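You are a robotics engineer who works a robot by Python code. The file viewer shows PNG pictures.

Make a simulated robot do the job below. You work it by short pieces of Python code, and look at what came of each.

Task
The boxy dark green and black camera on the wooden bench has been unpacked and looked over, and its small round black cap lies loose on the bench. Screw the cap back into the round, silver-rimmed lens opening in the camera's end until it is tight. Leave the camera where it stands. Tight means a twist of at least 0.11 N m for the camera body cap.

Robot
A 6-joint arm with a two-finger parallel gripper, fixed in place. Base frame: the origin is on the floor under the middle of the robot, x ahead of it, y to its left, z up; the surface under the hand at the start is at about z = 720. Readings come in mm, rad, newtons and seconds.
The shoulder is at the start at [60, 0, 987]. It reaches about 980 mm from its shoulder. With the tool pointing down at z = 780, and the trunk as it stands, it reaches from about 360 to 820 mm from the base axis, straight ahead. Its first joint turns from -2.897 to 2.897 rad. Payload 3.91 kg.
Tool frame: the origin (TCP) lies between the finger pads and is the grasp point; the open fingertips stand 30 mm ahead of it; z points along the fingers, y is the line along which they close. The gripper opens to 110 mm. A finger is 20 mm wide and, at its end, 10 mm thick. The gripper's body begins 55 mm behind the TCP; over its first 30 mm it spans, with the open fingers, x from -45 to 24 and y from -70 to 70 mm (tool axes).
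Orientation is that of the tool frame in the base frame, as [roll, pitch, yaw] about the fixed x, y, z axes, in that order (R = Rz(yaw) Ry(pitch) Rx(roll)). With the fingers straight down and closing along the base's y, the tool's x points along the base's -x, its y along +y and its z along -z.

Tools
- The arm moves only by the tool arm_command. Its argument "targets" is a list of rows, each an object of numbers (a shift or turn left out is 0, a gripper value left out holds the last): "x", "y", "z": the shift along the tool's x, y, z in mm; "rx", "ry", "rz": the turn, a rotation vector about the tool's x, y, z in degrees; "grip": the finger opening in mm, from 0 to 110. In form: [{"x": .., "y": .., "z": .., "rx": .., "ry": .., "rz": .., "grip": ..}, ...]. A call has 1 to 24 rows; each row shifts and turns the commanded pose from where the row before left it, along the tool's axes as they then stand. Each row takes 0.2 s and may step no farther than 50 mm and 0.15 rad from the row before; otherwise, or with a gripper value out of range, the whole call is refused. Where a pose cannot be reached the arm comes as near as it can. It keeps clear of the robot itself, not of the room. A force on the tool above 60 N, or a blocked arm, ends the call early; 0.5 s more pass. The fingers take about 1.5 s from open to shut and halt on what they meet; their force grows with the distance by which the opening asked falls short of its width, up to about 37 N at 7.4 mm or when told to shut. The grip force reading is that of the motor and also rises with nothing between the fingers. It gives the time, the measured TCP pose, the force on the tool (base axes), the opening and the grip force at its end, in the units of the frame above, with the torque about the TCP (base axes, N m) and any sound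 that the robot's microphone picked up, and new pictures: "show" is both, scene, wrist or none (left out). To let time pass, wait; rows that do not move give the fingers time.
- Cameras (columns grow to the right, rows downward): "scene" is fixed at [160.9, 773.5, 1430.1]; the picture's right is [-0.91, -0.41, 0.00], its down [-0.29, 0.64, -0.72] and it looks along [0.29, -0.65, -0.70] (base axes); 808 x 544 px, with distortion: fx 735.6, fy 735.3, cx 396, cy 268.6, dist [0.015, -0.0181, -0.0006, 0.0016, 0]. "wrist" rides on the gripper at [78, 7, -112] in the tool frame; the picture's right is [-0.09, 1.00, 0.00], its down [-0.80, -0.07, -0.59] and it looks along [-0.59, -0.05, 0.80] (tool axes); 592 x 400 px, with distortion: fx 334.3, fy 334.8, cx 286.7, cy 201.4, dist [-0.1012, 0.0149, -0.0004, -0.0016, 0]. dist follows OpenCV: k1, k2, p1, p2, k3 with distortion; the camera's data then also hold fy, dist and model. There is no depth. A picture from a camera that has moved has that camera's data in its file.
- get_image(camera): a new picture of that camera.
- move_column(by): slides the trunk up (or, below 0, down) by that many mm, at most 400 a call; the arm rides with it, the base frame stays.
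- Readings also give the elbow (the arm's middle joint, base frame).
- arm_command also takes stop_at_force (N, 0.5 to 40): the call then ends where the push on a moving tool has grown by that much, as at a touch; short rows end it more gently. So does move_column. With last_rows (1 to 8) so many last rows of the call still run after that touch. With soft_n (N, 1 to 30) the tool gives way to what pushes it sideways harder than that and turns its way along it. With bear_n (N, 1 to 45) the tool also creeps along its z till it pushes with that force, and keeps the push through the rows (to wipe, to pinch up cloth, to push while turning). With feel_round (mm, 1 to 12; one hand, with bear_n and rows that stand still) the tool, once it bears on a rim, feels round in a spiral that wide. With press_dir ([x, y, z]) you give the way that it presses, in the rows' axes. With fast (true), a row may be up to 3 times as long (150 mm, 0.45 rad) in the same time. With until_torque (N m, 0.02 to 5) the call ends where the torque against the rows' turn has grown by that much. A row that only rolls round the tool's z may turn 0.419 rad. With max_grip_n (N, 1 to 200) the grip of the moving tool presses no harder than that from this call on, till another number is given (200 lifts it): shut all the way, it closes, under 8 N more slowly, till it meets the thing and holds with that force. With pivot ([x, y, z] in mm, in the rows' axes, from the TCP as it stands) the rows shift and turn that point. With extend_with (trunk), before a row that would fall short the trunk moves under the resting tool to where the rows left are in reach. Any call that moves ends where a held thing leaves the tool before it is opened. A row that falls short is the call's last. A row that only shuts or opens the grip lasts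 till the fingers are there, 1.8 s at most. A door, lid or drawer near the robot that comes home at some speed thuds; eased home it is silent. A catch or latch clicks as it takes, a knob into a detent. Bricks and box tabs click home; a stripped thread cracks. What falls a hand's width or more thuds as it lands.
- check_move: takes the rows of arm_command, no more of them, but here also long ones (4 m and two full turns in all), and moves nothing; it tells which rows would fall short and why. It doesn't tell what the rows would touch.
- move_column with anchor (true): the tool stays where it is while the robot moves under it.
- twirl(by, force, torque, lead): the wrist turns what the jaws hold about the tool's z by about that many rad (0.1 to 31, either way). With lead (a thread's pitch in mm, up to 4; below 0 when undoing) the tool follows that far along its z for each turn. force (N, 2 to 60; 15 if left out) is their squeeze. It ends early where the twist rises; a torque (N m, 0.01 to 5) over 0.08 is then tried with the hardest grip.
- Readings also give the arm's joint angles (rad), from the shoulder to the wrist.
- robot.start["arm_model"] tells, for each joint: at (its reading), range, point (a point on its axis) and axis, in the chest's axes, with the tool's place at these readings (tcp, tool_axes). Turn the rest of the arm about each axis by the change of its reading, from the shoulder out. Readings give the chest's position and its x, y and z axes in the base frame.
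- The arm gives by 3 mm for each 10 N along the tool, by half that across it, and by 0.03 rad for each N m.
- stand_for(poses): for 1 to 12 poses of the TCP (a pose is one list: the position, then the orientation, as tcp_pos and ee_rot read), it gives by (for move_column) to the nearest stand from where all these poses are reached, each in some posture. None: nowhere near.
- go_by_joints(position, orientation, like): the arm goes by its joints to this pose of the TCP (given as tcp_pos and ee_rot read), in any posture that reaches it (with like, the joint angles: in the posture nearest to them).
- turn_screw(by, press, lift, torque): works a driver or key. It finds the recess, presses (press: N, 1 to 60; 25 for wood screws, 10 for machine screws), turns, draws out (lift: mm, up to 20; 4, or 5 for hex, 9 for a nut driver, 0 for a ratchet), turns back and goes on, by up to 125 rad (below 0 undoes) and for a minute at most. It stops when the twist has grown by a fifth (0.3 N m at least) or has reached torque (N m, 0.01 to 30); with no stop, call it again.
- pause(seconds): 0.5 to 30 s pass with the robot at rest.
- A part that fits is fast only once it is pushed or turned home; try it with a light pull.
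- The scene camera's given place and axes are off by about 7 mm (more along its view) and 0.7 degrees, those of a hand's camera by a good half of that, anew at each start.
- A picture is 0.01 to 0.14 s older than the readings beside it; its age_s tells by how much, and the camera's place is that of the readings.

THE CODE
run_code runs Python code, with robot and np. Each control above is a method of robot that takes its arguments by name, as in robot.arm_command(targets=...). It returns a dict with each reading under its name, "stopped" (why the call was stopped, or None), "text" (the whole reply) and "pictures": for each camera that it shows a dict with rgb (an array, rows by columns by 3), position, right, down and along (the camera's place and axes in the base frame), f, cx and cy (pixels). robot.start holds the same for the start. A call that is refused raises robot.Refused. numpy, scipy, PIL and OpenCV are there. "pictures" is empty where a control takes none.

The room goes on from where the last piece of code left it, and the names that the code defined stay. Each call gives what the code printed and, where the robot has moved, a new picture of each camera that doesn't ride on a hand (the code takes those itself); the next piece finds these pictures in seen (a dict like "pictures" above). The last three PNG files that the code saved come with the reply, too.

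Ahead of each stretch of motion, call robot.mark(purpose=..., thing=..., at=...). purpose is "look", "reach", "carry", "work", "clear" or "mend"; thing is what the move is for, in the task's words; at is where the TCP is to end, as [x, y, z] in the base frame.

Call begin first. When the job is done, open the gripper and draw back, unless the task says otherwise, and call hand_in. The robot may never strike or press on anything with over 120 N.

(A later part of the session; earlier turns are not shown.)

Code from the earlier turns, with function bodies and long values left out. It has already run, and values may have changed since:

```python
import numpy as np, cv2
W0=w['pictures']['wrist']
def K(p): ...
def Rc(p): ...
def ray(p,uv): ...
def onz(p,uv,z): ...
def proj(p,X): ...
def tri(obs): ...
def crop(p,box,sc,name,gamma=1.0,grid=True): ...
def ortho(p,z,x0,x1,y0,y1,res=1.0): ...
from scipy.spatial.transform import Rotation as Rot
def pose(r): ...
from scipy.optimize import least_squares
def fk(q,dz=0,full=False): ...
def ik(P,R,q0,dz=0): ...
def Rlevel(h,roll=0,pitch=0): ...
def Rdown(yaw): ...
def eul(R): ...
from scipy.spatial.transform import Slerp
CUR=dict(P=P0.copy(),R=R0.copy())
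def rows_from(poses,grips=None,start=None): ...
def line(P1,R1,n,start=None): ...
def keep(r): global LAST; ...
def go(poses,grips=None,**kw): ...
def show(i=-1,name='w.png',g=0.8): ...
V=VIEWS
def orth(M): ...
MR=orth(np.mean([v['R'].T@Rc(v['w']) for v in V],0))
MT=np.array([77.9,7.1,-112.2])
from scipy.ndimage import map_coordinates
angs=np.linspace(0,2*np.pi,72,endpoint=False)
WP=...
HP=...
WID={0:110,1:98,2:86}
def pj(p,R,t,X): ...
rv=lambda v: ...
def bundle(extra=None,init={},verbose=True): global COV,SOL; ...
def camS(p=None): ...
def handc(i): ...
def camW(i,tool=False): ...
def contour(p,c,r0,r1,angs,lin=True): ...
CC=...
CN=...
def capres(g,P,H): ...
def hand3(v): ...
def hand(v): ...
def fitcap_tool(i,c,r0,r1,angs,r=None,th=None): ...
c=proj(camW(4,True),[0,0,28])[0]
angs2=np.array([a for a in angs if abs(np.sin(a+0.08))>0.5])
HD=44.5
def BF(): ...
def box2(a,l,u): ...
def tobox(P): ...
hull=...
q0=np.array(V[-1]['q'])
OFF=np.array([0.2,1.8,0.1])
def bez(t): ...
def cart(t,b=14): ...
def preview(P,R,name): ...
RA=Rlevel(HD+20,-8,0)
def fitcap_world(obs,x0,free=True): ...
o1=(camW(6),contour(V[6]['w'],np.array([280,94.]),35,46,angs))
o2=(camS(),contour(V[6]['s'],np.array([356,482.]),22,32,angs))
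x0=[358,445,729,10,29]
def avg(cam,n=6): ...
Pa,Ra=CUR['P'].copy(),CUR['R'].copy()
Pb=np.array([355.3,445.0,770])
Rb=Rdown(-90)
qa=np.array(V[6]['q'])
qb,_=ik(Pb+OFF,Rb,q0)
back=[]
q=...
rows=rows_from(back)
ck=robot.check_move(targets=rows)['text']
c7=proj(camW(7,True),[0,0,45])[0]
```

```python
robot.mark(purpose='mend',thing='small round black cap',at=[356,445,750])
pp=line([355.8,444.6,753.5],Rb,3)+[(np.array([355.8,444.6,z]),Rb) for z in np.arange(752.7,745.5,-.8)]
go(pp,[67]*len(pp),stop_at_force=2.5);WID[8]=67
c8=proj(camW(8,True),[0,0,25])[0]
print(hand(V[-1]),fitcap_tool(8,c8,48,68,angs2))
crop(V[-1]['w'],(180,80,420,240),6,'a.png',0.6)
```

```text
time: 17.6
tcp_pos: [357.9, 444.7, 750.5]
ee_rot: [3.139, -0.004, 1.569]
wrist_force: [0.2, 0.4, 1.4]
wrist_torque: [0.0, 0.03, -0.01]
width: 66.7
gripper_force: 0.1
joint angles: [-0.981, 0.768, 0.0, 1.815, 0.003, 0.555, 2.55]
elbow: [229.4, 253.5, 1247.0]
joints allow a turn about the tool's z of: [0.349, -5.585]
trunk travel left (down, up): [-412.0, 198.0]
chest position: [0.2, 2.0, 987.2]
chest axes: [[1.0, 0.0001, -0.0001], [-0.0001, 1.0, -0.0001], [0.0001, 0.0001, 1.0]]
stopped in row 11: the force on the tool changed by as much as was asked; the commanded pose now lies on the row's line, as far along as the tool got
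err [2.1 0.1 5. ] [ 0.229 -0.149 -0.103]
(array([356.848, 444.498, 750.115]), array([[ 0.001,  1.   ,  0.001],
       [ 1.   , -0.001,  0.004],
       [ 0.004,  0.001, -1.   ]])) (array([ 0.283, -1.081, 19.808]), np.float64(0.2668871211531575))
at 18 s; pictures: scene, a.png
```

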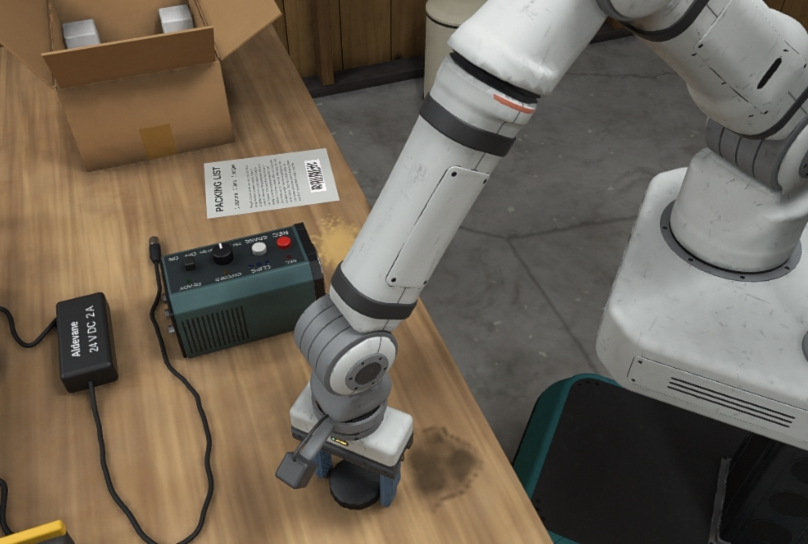

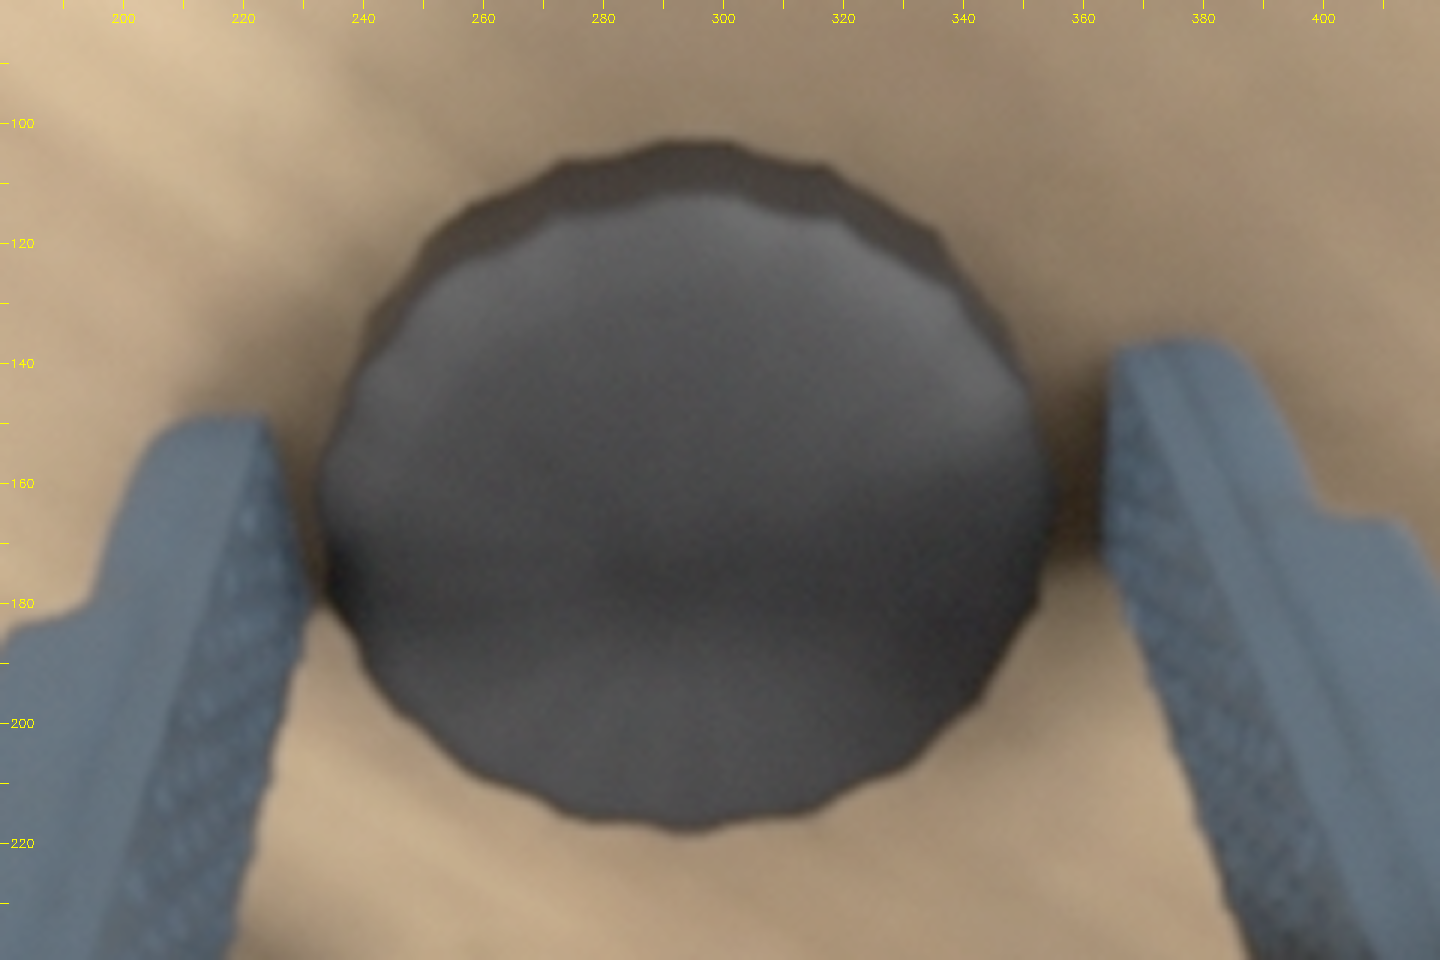

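```python
robot.mark(purpose='mend',thing='small round black cap',at=[356,445,751])
r=robot.arm_command(targets=[dict(z=-0.8,grip=0),dict(grip=0)],max_grip_n=16);print(r['text']);keep(r)
print(hand(V[-1])[0],fitcap_tool(-1,c8,48,68,angs2))
crop(V[-1]['w'],(180,80,420,240),5,'a.png',0.6)
if r['width']<60:
    CUR['P'],CUR['R']=hand(V[-1])[0],Rb
    robot.mark(purpose='carry',thing='small round black cap',at=box2(-35,0,0).round().tolist())
    go(line(CUR['P']+[0,-3,18],Rb,3))
    print(hand(V[-1])[0],fitcap_tool(-1,c8,48,68,angs2))
    crop(V[-1]['w'],(180,80,420,240),5,'b.png',0.6)
```

```text
time: 18.7
tcp_pos: [356.1, 443.6, 751.7]
ee_rot: [3.141, -0.002, 1.569]
wrist_force: [-0.3, -0.3, 0.8]
wrist_torque: [0.0, -0.01, 0.04]
width: 56.9
gripper_force: 12.9
joint angles: [-0.983, 0.764, 0.0, 1.817, 0.003, 0.557, 2.552]
elbow: [229.1, 254.4, 1249.3]
joints allow a turn about the tool's z of: [0.349, -5.585]
trunk travel left (down, up): [-412.0, 198.0]
chest position: [0.2, 2.0, 987.2]
chest axes: [[1.0, 0.0001, -0.0001], [-0.0001, 1.0, -0.0001], [0.0001, 0.0001, 1.0]]
[355.415 444.011 751.548] (array([ 0.613, -0.051, 20.611]), np.float64(0.2584827060153672))
time: 19.7
tcp_pos: [355.6, 440.8, 769.2]
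ee_rot: [3.141, -0.002, 1.569]
wrist_force: [0.5, -0.5, -0.2]
wrist_torque: [0.02, 0.02, -0.02]
width: 56.9
gripper_force: 13.1
joint angles: [-0.979, 0.726, 0.0, 1.827, 0.005, 0.585, 2.546]
elbow: [221.7, 242.4, 1262.4]
joints allow a turn about the tool's z of: [0.349, -5.585]
trunk travel left (down, up): [-412.0, 198.0]
chest position: [0.2, 1.9, 987.2]
chest axes: [[1.0, 0.0001, -0.0001], [-0.0001, 1.0, 0.0], [0.0001, 0.0, 1.0]]
err [ 0.185 -0.211 -0.348] [ 0.115 -0.034 -0.103]
[355.529 441.306 769.298] (array([ 0.612, -0.021, 20.662]), np.float64(0.27958496156208507))
at 20 s; pictures: scene, a.png, b.png
```

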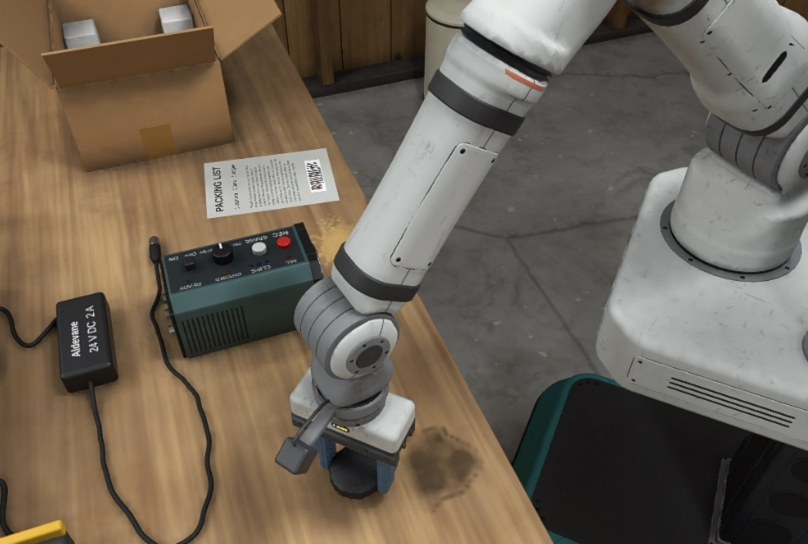

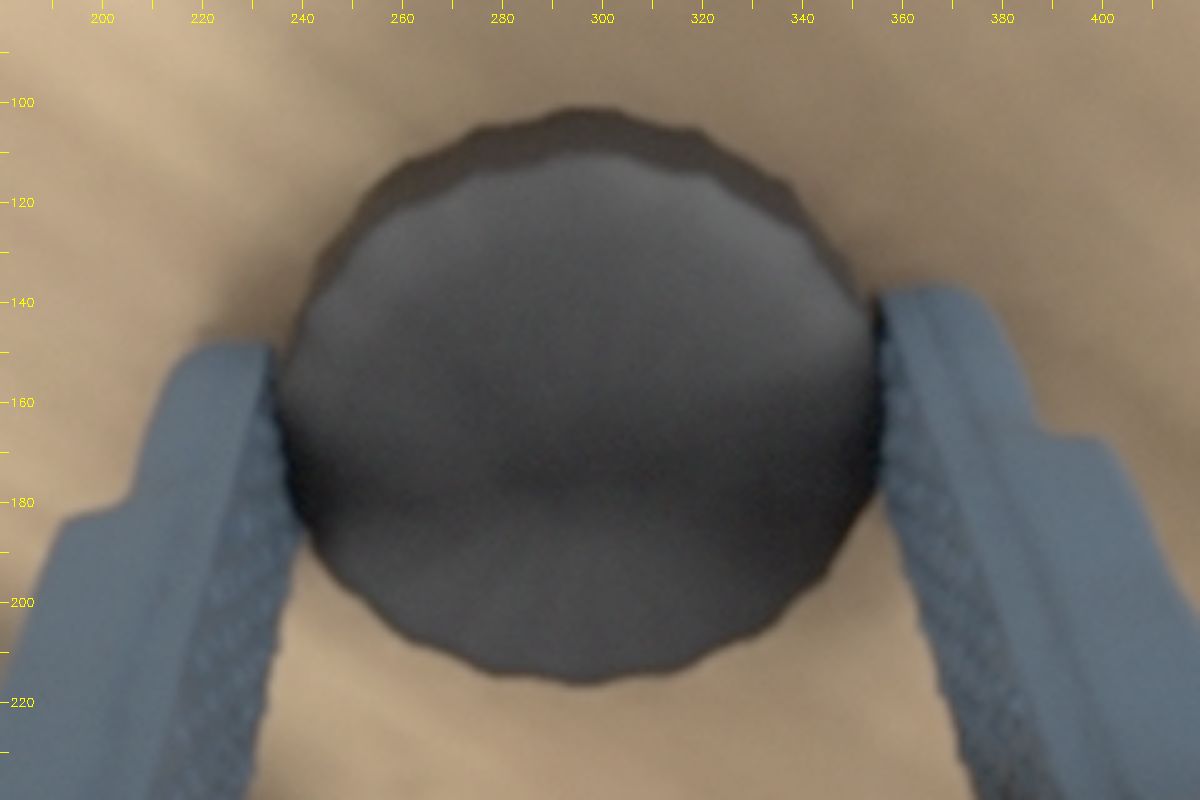

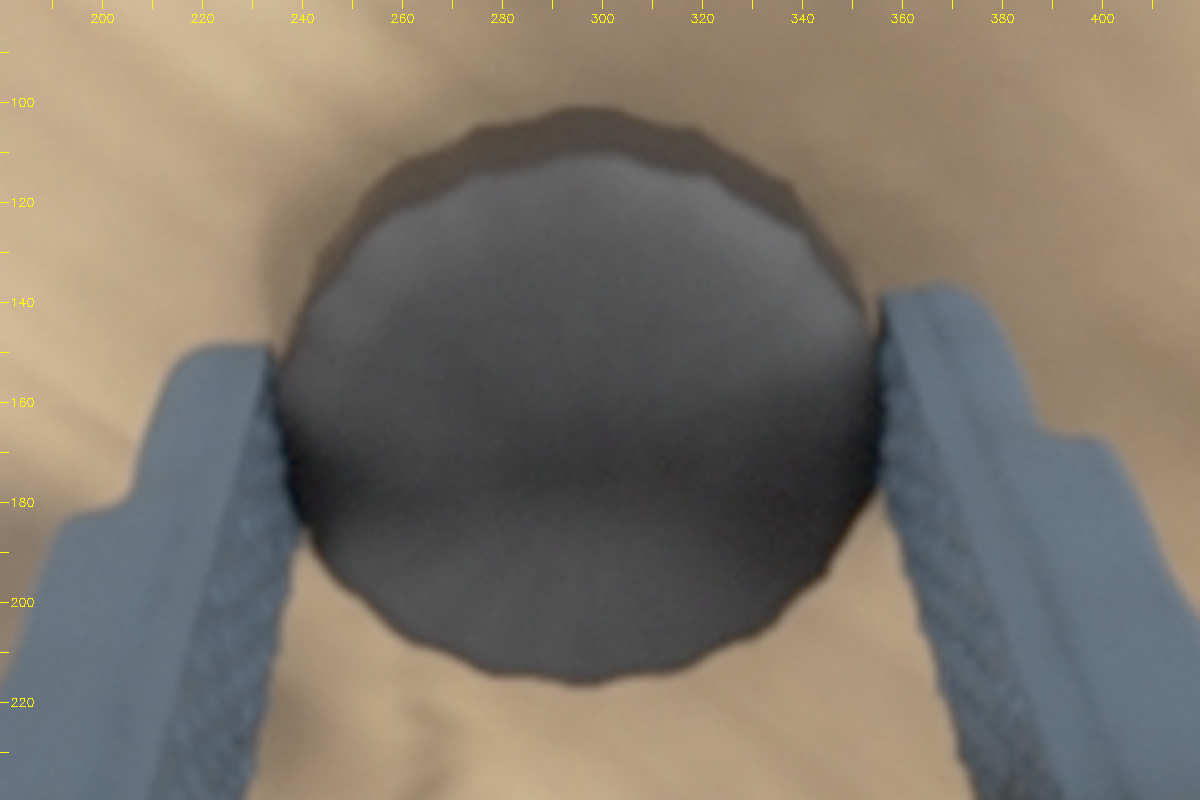

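```python
Ps=CUR['P'].copy();Rs=Rb.copy()
PA=box2(-78,72,22)
c1=Ps+[0,-12,40];c2=box2(-62,170,45)
sl=Slerp([0,1],Rot.from_matrix([Rs,RA]))
ts=np.linspace(0,1,200);PS=[cart(t,18) for t in ts];Q=[];q=q0
for P,R in PS: q,e=ik(P+OFF,R,q);Q.append(q)
ds=[0]+[max(np.linalg.norm(b[0]-a[0])/18,Rot.from_matrix(a[1].T@b[1]).magnitude()/.10,np.abs(qb-qa).max()/.17) for a,b,qa,qb in zip(PS,PS[1:],Q,Q[1:])]
cs_=np.cumsum(ds);n=int(np.ceil(cs_[-1]));print(n)
ii=[min(199,np.searchsorted(cs_,s)) for s in np.linspace(0,cs_[-1],n+1)[1:]]
path=[PS[i] for i in ii];cl=[]
for i in ii:
    P,R=PS[i];h=tobox(P+hull@R.T);d=np.linalg.norm(np.maximum(0,np.maximum([-6,-53,-50]-h,h-[175,53,65])),axis=1).min()
    cl.append(min(d,h[:,2].min()+50));print(Q[i].round(2),tobox(P).round(0),'table',round(h[:,2].min()+50),'box',round(d))
ck=robot.check_move(targets=rows_from(path[:-1]))['text'];print(ck)
if ck.startswith('every') and min(cl)>18:
    robot.mark(purpose='carry',thing='small round black cap',at=box2(-35,0,0).round().tolist())
    r=go(path[:10]);fc=fitcap_tool(-1,c8,48,68,angs2);print(fc)
    if not r['stopped'] and np.linalg.norm(fc[0]-[.6,0,20.65])<0.8:
        go(path[10:-1]);print(fitcap_tool(-1,c8,48,68,angs2))
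    show(-1,'w.png',0.7)
    crop(V[-1]['w'],(360,90,592,280),6,'a.png',0.6)
    crop(V[-1]['s'],(270,180,560,400),5,'b.png',0.6)
```

```text
22
[-0.95  0.68  0.    1.88  0.11  0.54  2.43] [ 27. 275.  10.] table 24 box 161
[-0.92  0.66  0.    1.93  0.26  0.48  2.28] [ 24. 271.  14.] table 27 box 154
[-0.89  0.63  0.    1.98  0.44  0.43  2.1 ] [ 20. 266.  18.] table 28 box 144
[-0.87  0.62  0.    2.01  0.6   0.4   1.93] [ 17. 263.  20.] table 30 box 136
[-0.84  0.61  0.    2.04  0.76  0.38  1.77] [ 15. 259.  22.] table 31 box 129
[-0.82  0.6   0.    2.07  0.93  0.38  1.6 ] [ 12. 256.  24.] table 32 box 122
[-0.8   0.59  0.    2.11  1.1   0.38  1.42] [  9. 252.  26.] table 33 box 115
[-0.78  0.58  0.    2.14  1.26  0.39  1.25] [  6. 248.  27.] table 34 box 108
[-0.76  0.57  0.    2.17  1.41  0.41  1.09] [  2. 243.  28.] table 35 box 101
[-0.73  0.57  0.    2.2   1.57  0.45  0.92] [ -2. 238.  30.] table 36 box 93
[-0.69  0.57  0.    2.24  1.73  0.5   0.75] [ -6. 231.  31.] table 37 box 85
[-0.66  0.57  0.    2.29  1.87  0.57  0.6 ] [-12. 222.  33.] table 38 box 78
[-0.6   0.58  0.    2.34  2.    0.68  0.43] [-20. 210.  34.] table 40 box 73
[-0.55  0.6   0.    2.4   2.1   0.8   0.29] [-28. 197.  35.] table 41 box 72
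[-0.5   0.63  0.    2.44  2.17  0.93  0.18] [-36. 183.  36.] table 43 box 67
[-0.44  0.67  0.    2.48  2.22  1.06  0.07] [-45. 167.  35.] table 43 box 60
[-0.38  0.72  0.    2.5   2.24  1.19 -0.03] [-52. 152.  34.] table 44 box 60
[-0.32  0.79  0.    2.52  2.24  1.33 -0.13] [-59. 135.  33.] table 44 box 57
[-0.26  0.85  0.    2.52  2.23  1.45 -0.22] [-66. 119.  31.] table 44 box 42
[-0.21  0.92  0.    2.5   2.2   1.56 -0.3 ] [-71. 103.  28.] table 44 box 30
[-0.16  0.99  0.    2.47  2.15  1.66 -0.37] [-75.  87.  25.] table 34 box 26
[-0.11  1.05  0.    2.43  2.1   1.75 -0.44] [-78.  72.  22.] table 25 box 29
every row is in reach
time: 22.2
tcp_pos: [362.3, 388.2, 799.2]
ee_rot: [-3.018, -0.562, 1.427]
wrist_force: [-1.0, -0.3, 0.1]
wrist_torque: [-0.01, 0.03, 0.01]
width: 56.9
gripper_force: 12.9
joint angles: [-0.728, 0.574, 0.0, 2.199, 1.562, 0.45, 0.929]
elbow: [245.5, 163.1, 1303.0]
joints allow a turn about the tool's z of: [2.094, -3.84]
trunk travel left (down, up): [-412.0, 198.0]
chest position: [0.1, 2.0, 987.2]
chest axes: [[1.0, 0.0001, 0.0001], [-0.0001, 1.0, -0.0001], [-0.0001, 0.0001, 1.0]]
err [ 0.944  0.316 -0.722] [ 0.033 -0.071  0.179]
(array([ 0.453, -0.038, 21.036]), np.float64(0.2626107932293706))
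time: 24.9
tcp_pos: [414.8, 228.4, 794.7]
ee_rot: [2.26, -1.437, 2.034]
wrist_force: [0.0, -0.2, 0.2]
wrist_torque: [0.0, -0.01, -0.01]
width: 56.9
gripper_force: 13.8
joint angles: [-0.155, 0.991, 0.0, 2.473, 2.149, 1.663, -0.374]
elbow: [413.1, 55.8, 1175.8]
joints allow a turn about the tool's z of: [3.316, -2.618]
trunk travel left (down, up): [-412.0, 198.0]
chest position: [0.1, 2.1, 987.2]
chest axes: [[1.0, 0.0001, 0.0], [-0.0001, 1.0, -0.0002], [0.0, 0.0002, 1.0]]
err [ 0.182 -0.373 -0.551] [-0.004  0.151  0.146]
(array([ 0.194, -0.126, 21.348]), np.float64(1.2692600282113073))
at 25 s; pictures: scene, w.png, a.png, b.png
```

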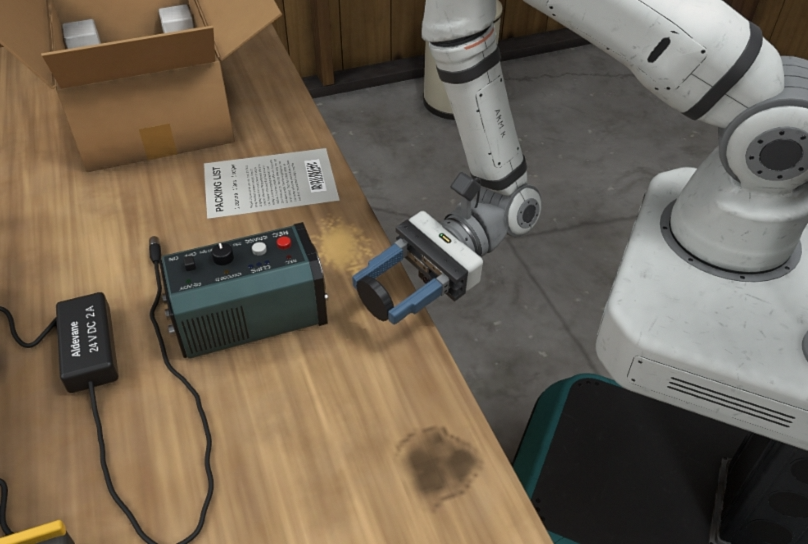

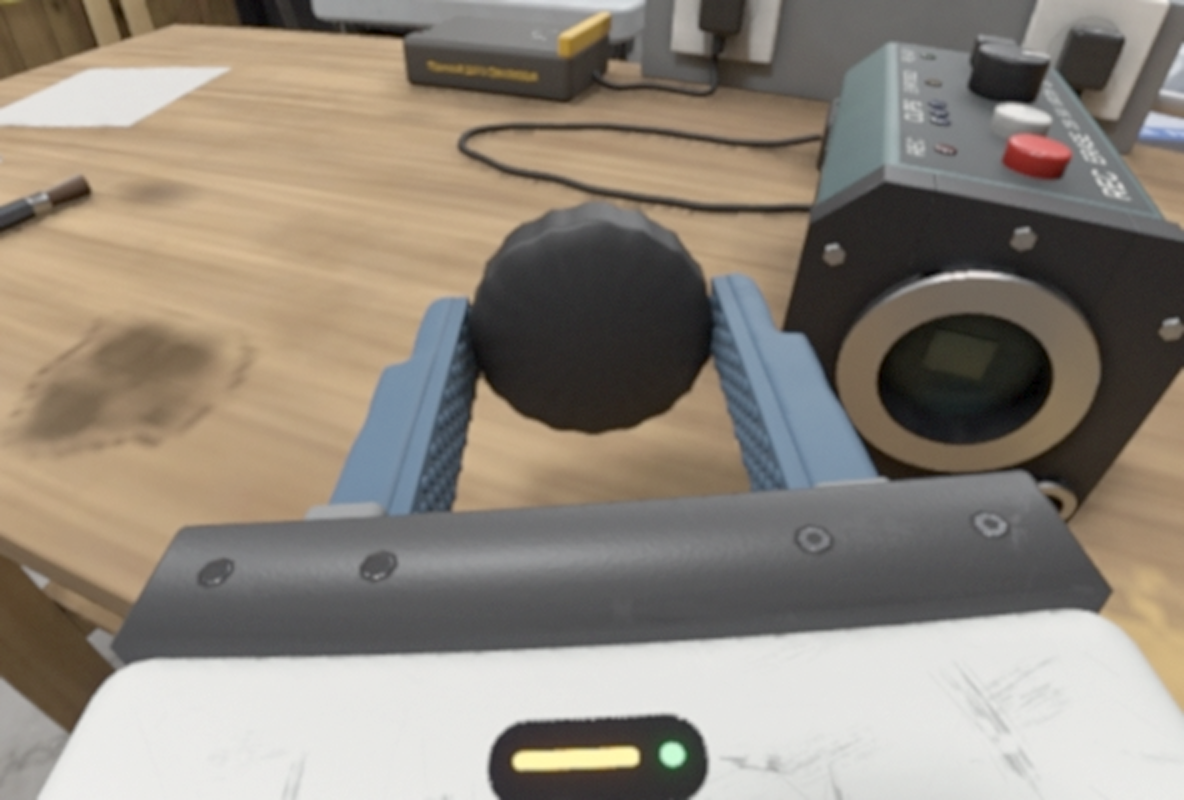

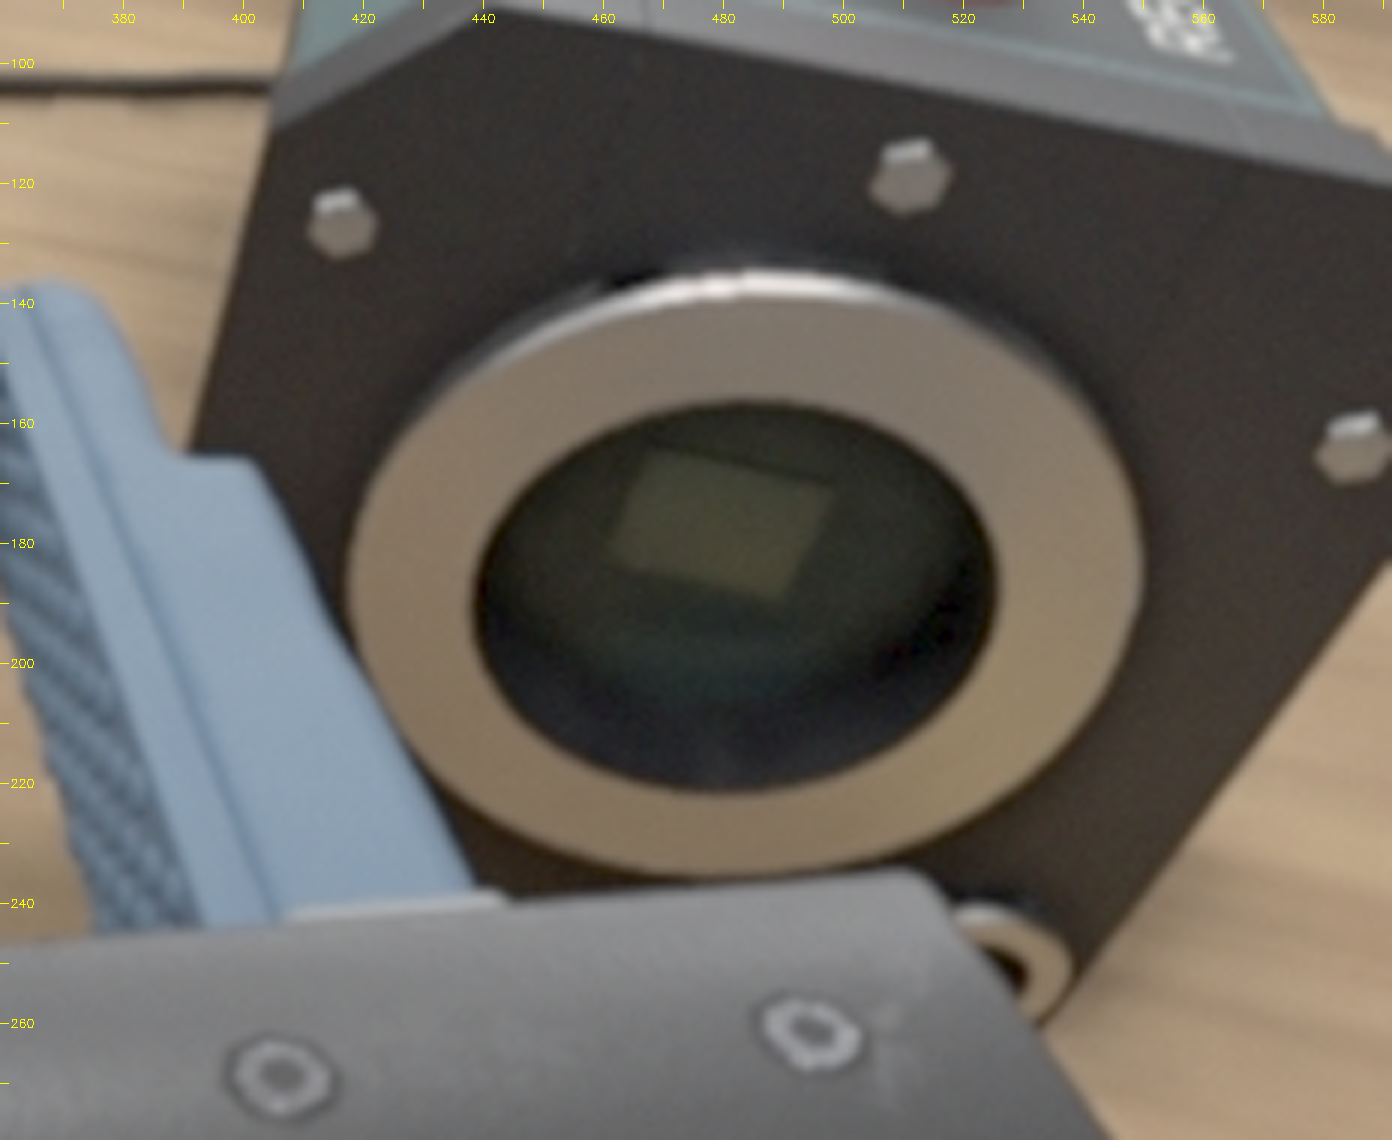

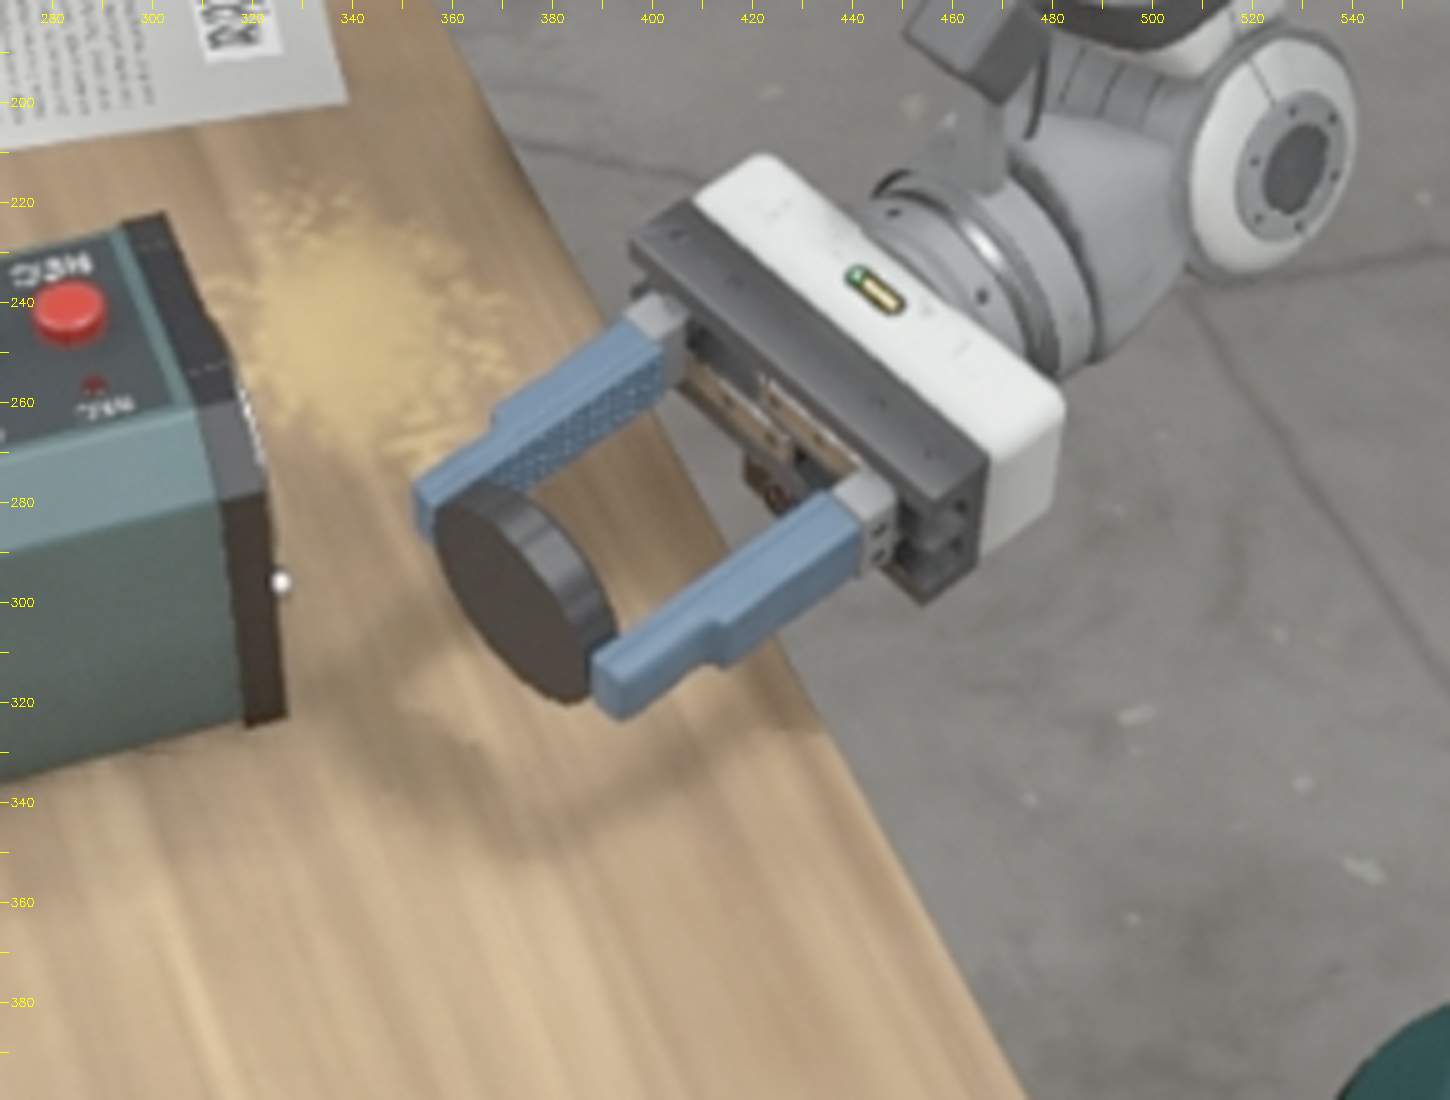

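```python
print(len(V));iA=len(V)-1
V[iA]['w']['rgb']=avg('wrist',5)['rgb'].round().astype(np.uint8);V[iA]['s']['rgb']=avg('scene',5)['rgb'].round().astype(np.uint8)
crop(V[iA]['w'],(395,10,592,180),7,'a.png',0.7)
def edge_along(p,pts,nrm,sign,w=3,ch=0):
    g=cv2.GaussianBlur(p['rgb'].astype(float)[...,ch],(0,0),0.5);out=[];st=[]
    for q,n in zip(pts,nrm):
        rr=np.arange(-w,w,.05);x=q+rr[:,None]*n
        gr=sign*np.gradient(map_coordinates(g,[x[:,1],x[:,0]],order=3,mode='nearest'))/.05;k=np.argmax(gr);out.append(x[k]);st.append(gr[k])
    return np.array(out),np.array(st)
def circ(p,C,R,r,A):
    f=lambda rr:proj(p,C+rr*(np.cos(A)[:,None]*R[:,0]+np.sin(A)[:,None]*R[:,1]))
    a=f(r);n=f(r+.1)-a;return a,n/np.linalg.norm(n,axis=1)[:,None]
def onplane(p,uv,a):
    d=ray(p,uv);n=BF()[:,0];return p['position']+d*((box2(a,0,0)-p['position'])@n)/(d@n)
cw=camW(iA)
for n,uv in dict(il=(438,189),ir=(525.5,188),it=(484,156),ib=(479,222),ol=(417.5,188),or_=(550,183),ob=(480,236),ot=(486,139)).items():print(n,tobox(onplane(cw,uv,-3)))
for n,uv in dict(sL=(416.5,128.2),sM=(511.3,120.2),sR=(585,165.7),C=(404.7,111.8)).items():print(n,tobox(onplane(cw,uv,-1)))
print([(k,tobox(SOL[k]).round(1)) for k in('A','B','C','D','btn','vt','vb','recled','ready','b1','b3','red','white')])
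crop(V[iA]['s'],(340,205,490,330),9,'b.png',0.6)
```

```text
13
il [-3.    22.109 -6.794]
ir [ -3.    -21.98    7.816]
it [-3.     5.753 21.246]
ib [ -3.     -8.199 -23.486]
ol [-3.    33.618 -9.618]
or_ [ -3.    -32.04   14.444]
ob [ -3.    -12.951 -34.263]
ot [-3.     8.349 31.137]
sL [-1.    43.984 27.927]
sM [-1.     0.049 43.071]
sR [ -1.    -43.791  27.931]
C [-1.    52.288 35.984]
[('A', array([ -0.3,  52.8, -49.6])), ('B', array([ 11. ,  52.6, -49.6])), ('C', array([ 0. , 52.1, 32.9])), ('D', array([10.9, 52.2, 33.5])), ('btn', array([-3.4, 46.2, -5.9])), ('vt', array([101.4,  51.6,  21. ])), ('vb', array([101.4,  52.7, -37.7])), ('recled', array([32.1, 19.8, 50.5])), ('ready', array([153. ,  19.8,  50.9])), ('b1', array([59.1, 19.7, 50.3])), ('b3', array([79.4, 19.8, 50. ])), ('red', array([32.2, -4.3, 55.2])), ('white', array([63.4, -3.6, 56.1]))]
at 25 s; pictures: a.png, b.png
```

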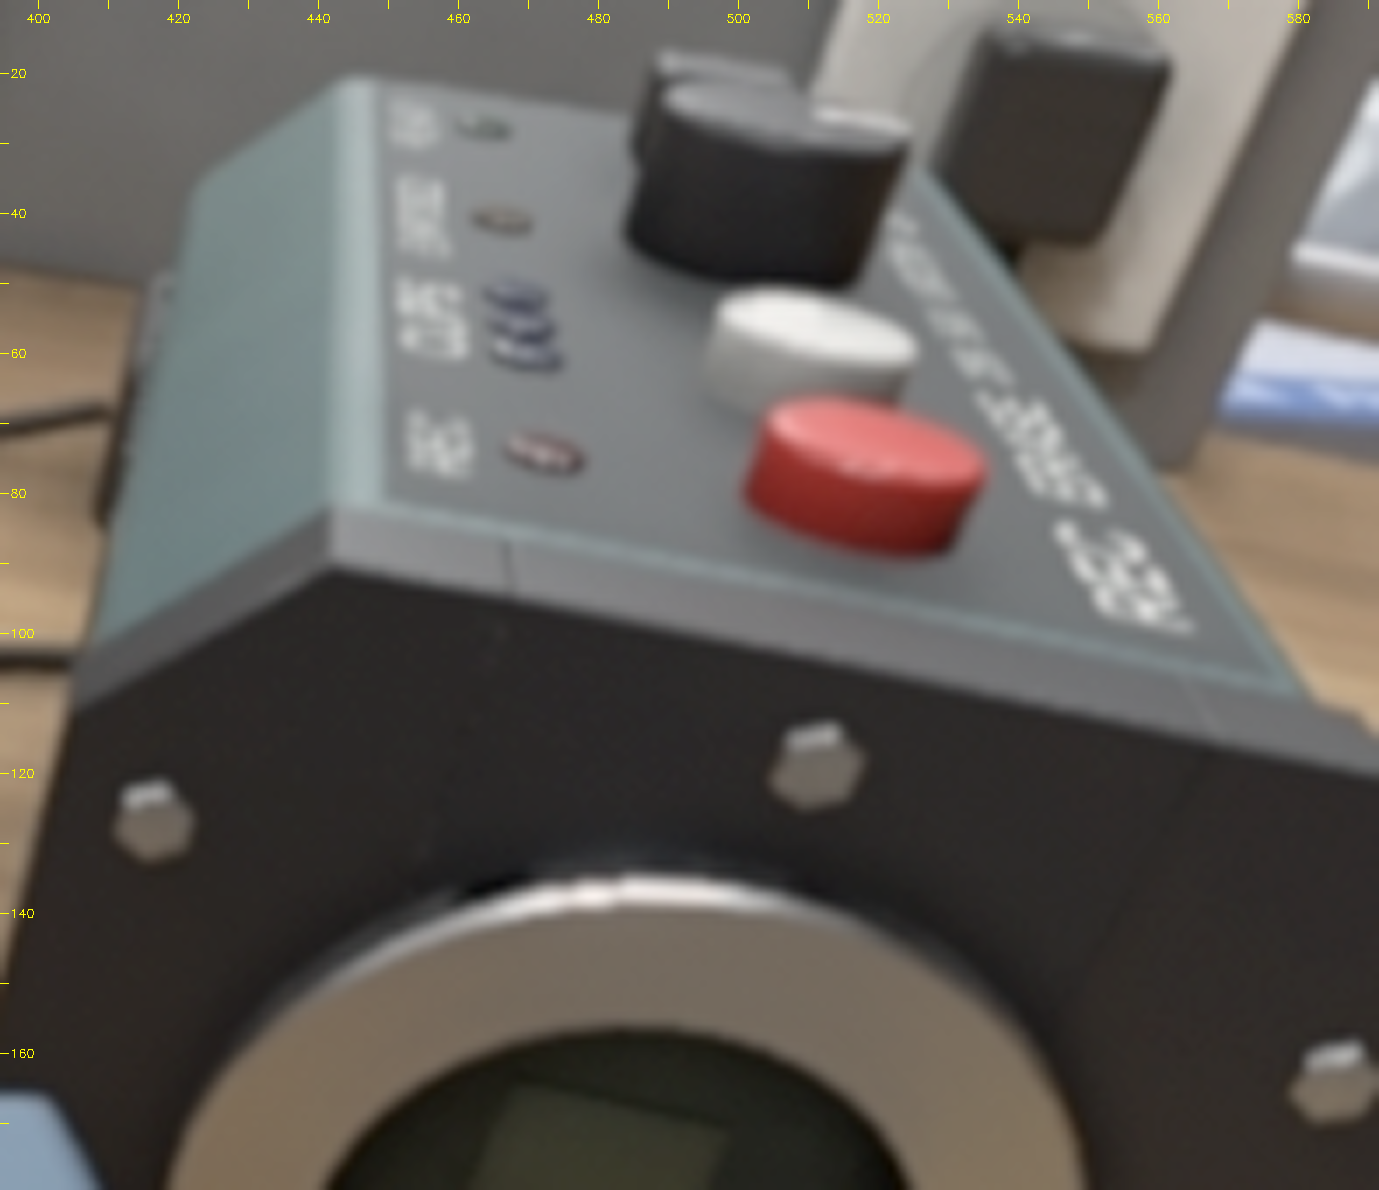

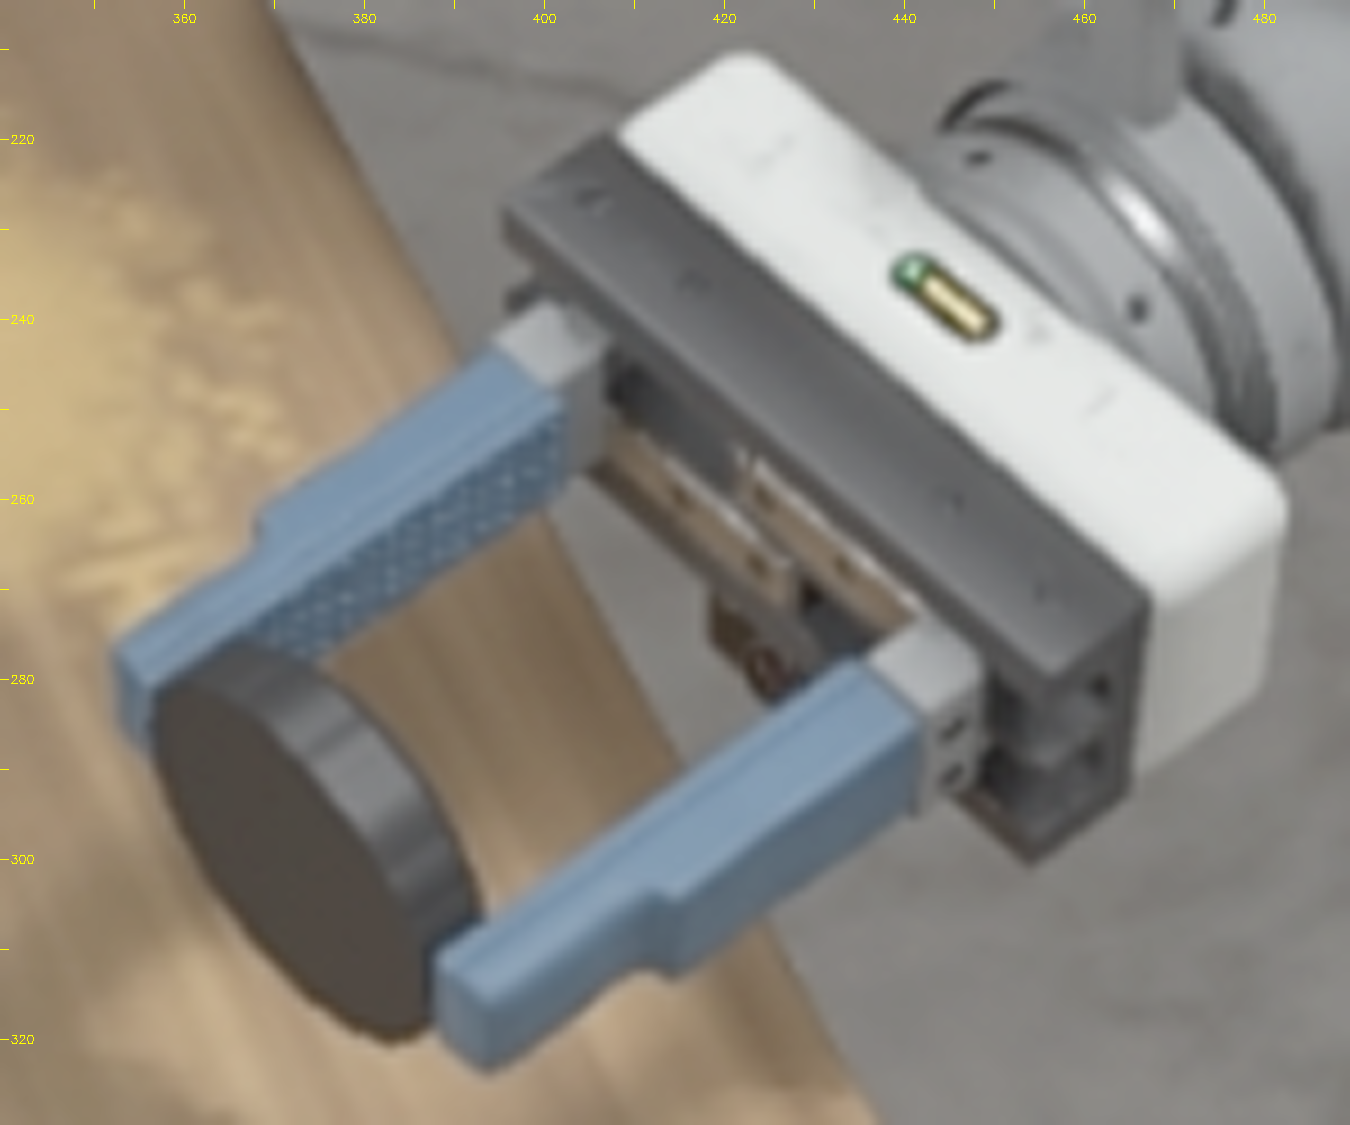

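```python
WP['C'][12]=(404.6,111.8);WP['D'][12]=(405.2,103.8);WP['recled'][12]=(472.2,74);WP['ready'][12]=(463.3,27.6);WP['expo'][12]=(466.1,40.7)
WP['red'][12]=(519.4,72.7);WP['white'][12]=(510.8,57)
WP['E']={'s':(316.8,258.6),12:(441.7,91)}
HP['led'][12]=(440.9,234.7);HP['s1'][12]=(405.5,226.6);HP['s2'][12]=(416.8,236);HP['s3'][12]=(445.2,260.2);HP['s4'][12]=(456.3,270.2)
def norm(p,pts): return np.c_[cv2.undistortPointsIter(np.array(pts,float)[:,None],K(p),np.array(p['dist']),None,None,(3,30,1e-9))[:,0],np.ones(len(pts))] if hasattr(cv2,'undistortPointsIter') else np.c_[cv2.undistortPoints(np.array(pts,float)[:,None],K(p),np.array(p['dist']))[:,0],np.ones(len(pts))]
RING=[]
Rl=Rlevel(HD)
a,n=circ(cw,box2(-3,0,-1.4),Rl,23.4,angs);pi_,st=edge_along(V[iA]['w'],a,n,1);RING.append((iA,'i',norm(W0,pi_)))
A=np.radians(np.r_[60:215:5,250:300:5]);a,n=circ(cw,box2(-3,0,-1.4),Rl,35,A);po,st=edge_along(V[iA]['w'],a,n,-1);RING.append((iA,'o',norm(W0,po)))
SCR={12:dict(L=(416.5,128.1),M=(511.1,120.1),R=(584.9,165.6))}
def ringres(g,P,H):
    out=capres(g,P,H);cx,cy,cz,hd,ri,ro,pr=g['ring'];C=np.array([cx,cy,cz]);h=np.radians(hd)
    nn=np.array([np.cos(h),np.sin(h),0]);ll=np.array([-nn[1],nn[0],0])
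    for c,k,n in RING:
        R=H[c][1]@MR@rv(g['wr']);t=H[c][0]+H[c][1]@(MT+g['wt']);d=n@R.T;s=((C-t)@nn)/(d@nn)
        X=t+d*s[:,None];out.append((('ring',c,k),(np.linalg.norm(X-C,axis=1)-(ri if k=='i' else ro))*334/s/.7))
    sa,sl_,su,sm=g['scw'];S=dict(L=C+sa*nn+sl_*ll+[0,0,su],R=C+sa*nn-sl_*ll+[0,0,su],M=C+sa*nn+[0,0,sm])
    for c,o in SCR.items():
        for k,uv in o.items(): out.append((('scw',c,k),(P(c,S[k])[0]-uv)/.4))
    for k,uv in dict(L=(252.7,64.7),M=(218.5,111.9),R=(194.5,141.1)).items(): out.append((('scw0',k),(P(0,S[k]+nn*(pr-sa)/2+[0,0,2.4])[0]-uv)/.7))
    out.append(('plane',np.array([((g[k]-C)@nn-pr)/.1 for k in'ACE']+[(pr-3)/.7,(g['tz'][0]-720.1)/.3,(g['A'][2]-g['tz'][0])/.3])))
    out.append(('line',np.array([(g[k]-g['recled'])@ll/.1 for k in('ready','expo','b1','b2','b3')]+[(g[k]-g['recled'])[2]/.2 for k in('ready','expo','b1','b2','b3')])))
    return out
def rebundle(v=False):
    bundle(ringres,dict(cap=[353,424,730,10,29,0],ring=list(box2(-3,0,-1.4))+[44.5,23.4,35,3],scw=[1.5,44,29,44]),v)
    for k in('wr','wt','tz','cap','ring','scw','h%d'%(len(V)-1)):print(k,SOL[k])
    print('ring in box',tobox(SOL['ring'][:3]))
rebundle(True)
def tool_on(i,uv,ax,val,cam='s'):
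    p=camS() if cam=='s' else camW(i);P,R=handc(i);o=R.T@(p['position']-P);d=R.T@ray(p,uv);return (o+d*(val-o[ax])/d[ax]).round(1)
print('lug',tool_on(12,(418.2,276.2),0,-45),tool_on(0,(226.5,103),0,-45),tool_on(0,(236,95.5),0,-45),tool_on(0,(228,115),0,-45),tool_on(12,(424.6,278.3),1,0))
print('body',tool_on(12,(454,300.5),2,-55),tool_on(12,(456.5,280),2,-55),tool_on(12,(395.3,228),2,-55),tool_on(12,(479.5,281),0,-24),tool_on(12,(422,210),0,24),tool_on(12,(465,292.5),0,-24))
print('bodyw',tool_on(12,(88,263.5),2,-55,'w'),tool_on(12,(514,235.5),2,-55,'w'))
```

```text
sr [-0.009 -0.003 -0.003] +- [0.001 0.001 0.001]
st [  2.519   7.082 -18.48 ] +- [0.823 0.988 0.977]
wr [-0.003 -0.003  0.001] +- [0.001 0.001 0.001]
wt [ 4.273 -3.824 -2.695] +- [0.263 0.116 0.347]
tz [720.254] +- [0.273]
fx [9.495] +- [0.088]
fo [0.979] +- [0.127]
scr [ 23.431  45.699  25.103 -64.465] +- [0.185 0.135 0.099 0.304]
led [ 24.558   6.51  -88.252] +- [0.317 0.106 0.341]
h0 [ 0.009  0.152  0.049 -0.    -0.    -0.   ] +- [0.206 0.207 0.224 0.001 0.001 0.001]
h1 [ 0.143  0.279 -0.195  0.    -0.     0.   ] +- [0.188 0.227 0.237 0.001 0.001 0.001]
h2 [ 0.081 -0.549  0.416 -0.    -0.    -0.   ] +- [0.153 0.226 0.222 0.001 0.001 0.001]
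h3 [ 0.165  0.44  -0.168  0.     0.    -0.   ] +- [0.152 0.202 0.201 0.001 0.001 0.001]
h4 [-0.096 -0.054 -0.058 -0.    -0.    -0.   ] +- [0.157 0.19  0.21  0.001 0.001 0.001]
h5 [-0.  0. -0. -0. -0. -0.] +- [0.25  0.25  0.25  0.001 0.001 0.001]
h6 [-0.078 -0.334  0.218  0.     0.    -0.   ] +- [0.202 0.264 0.258 0.001 0.001 0.001]
h7 [-0.  0.  0.  0.  0. -0.] +- [0.25  0.25  0.25  0.001 0.001 0.001]
h8 [ 0.  0. -0.  0. -0.  0.] +- [0.25  0.25  0.25  0.001 0.001 0.001]
h9 [-0.  0.  0. -0. -0. -0.] +- [0.25  0.25  0.25  0.001 0.001 0.001]
h10 [ 0. -0.  0.  0.  0. -0.] +- [0.25  0.25  0.25  0.001 0.001 0.001]
h11 [ 0.  0.  0.  0.  0. -0.] +- [0.25  0.25  0.25  0.001 0.001 0.001]
h12 [-0.218 -0.032 -0.321 -0.    -0.     0.   ] +- [0.214 0.227 0.247 0.001 0.001 0.001]
A [492.134 257.074 720.301] +- [0.392 0.384 0.393]
B [500.056 264.953 721.011] +- [0.581 0.58  1.276]
C [492.241 257.04  804.771] +- [0.313 0.3   0.402]
D [499.829 265.048 804.805] +- [0.328 0.32  0.387]
btn [494.294 250.358 764.622] +- [0.512 0.56  1.099]
vt [565.193 327.467 791.433] +- [1.058 0.85  1.154]
vb [564.445 328.224 732.686] +- [1.19  0.959 1.614]
red [554.598 239.609 826.56 ] +- [0.445 0.338 0.403]
white [576.773 261.497 826.365] +- [0.435 0.338 0.379]
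recled [537.924 256.603 821.021] +- [0.378 0.33  0.316]
ready [624.149 341.246 821.049] +- [0.491 0.385 0.348]
expo [592.31  310.007 821.031] +- [0.422 0.35  0.344]
b1 [557.106 275.414 821.026] +- [0.336 0.303 0.348]
b2 [564.254 282.439 821.   ] +- [0.341 0.301 0.348]
b3 [571.507 289.581 820.932] +- [0.346 0.3   0.352]
E [503.326 245.71  820.1  ] +- [0.336 0.325 0.387]
cap [353.236 424.168 729.622  10.368  28.826  -0.   ] +- [0.163 0.321 0.543 0.393 0.193 0.186]
ring [525.87  216.15  769.238  44.468  23.299  34.685   4.607] +- [0.776 0.453 0.616 0.15  0.125 0.189 0.848]
scw [ 4.308 44.137 27.842 43.054] +- [0.426 0.247 0.318 0.371]
rms 0.5821397886512822 [(('cap', 's'), array([ 0.5,  0.4,  0.2,  0.6,  0.1, -0.7, -0.2,  0.6,  0.4, -0.2, -0.5,
        0.1,  0.1, -0.5,  0.2,  0.7,  0.4, -0.3, -0.4,  0.7, -0. ,  0. ,
        0.2,  0.5,  0.5, -0.2, -0.2,  0.6, -0. , -0.2,  0.1,  0.2, -0. ,
        0.1,  0.8,  0.7,  2.8, -0. ,  0.1, -0. ,  0.2, -0.5, -0.5,  0.1,
       -0.1, -0.6, -0.4,  0.1, -0.4, -0.4,  0.3,  0.7, -0. , -0.3,  0.4,
        0.4, -0.2, -0. ,  0.2,  0.3, -0.5, -0.5,  0.2,  0.1, -0.5, -0.4,
        0.1, -0.1, -0.6,  0.1,  0.7,  0.6]))]
wr [-0.003 -0.003  0.001]
wt [ 4.273 -3.824 -2.695]
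tz [720.254]
cap [353.236 424.168 729.622  10.368  28.826  -0.   ]
ring [525.87  216.15  769.238  44.468  23.299  34.685   4.607]
scw [ 4.308 44.137 27.842 43.054]
h12 [-0.218 -0.032 -0.321 -0.    -0.     0.   ]
ring in box [-4.581 -0.195 -0.762]
lug [-45.   14.7 -60.2] [-45.   11.7 -92.1] [-45.   -4.7 -91.3] [-45.   12.8 -79.2] [-32.4   0.  -57.5]
body [-20.4 -55.3 -55. ] [ 22.  -55.6 -55. ] [ 20.6  54.2 -55. ] [ -24.   -53.3 -102.2] [ 24.   52.3 -98.7] [-24.  -53.9 -75.8]
bodyw [ 21.9 -56.3 -55. ] [ 21.8  56.1 -55. ]
at 25 s; pictures: none, as the robot has not moved
```

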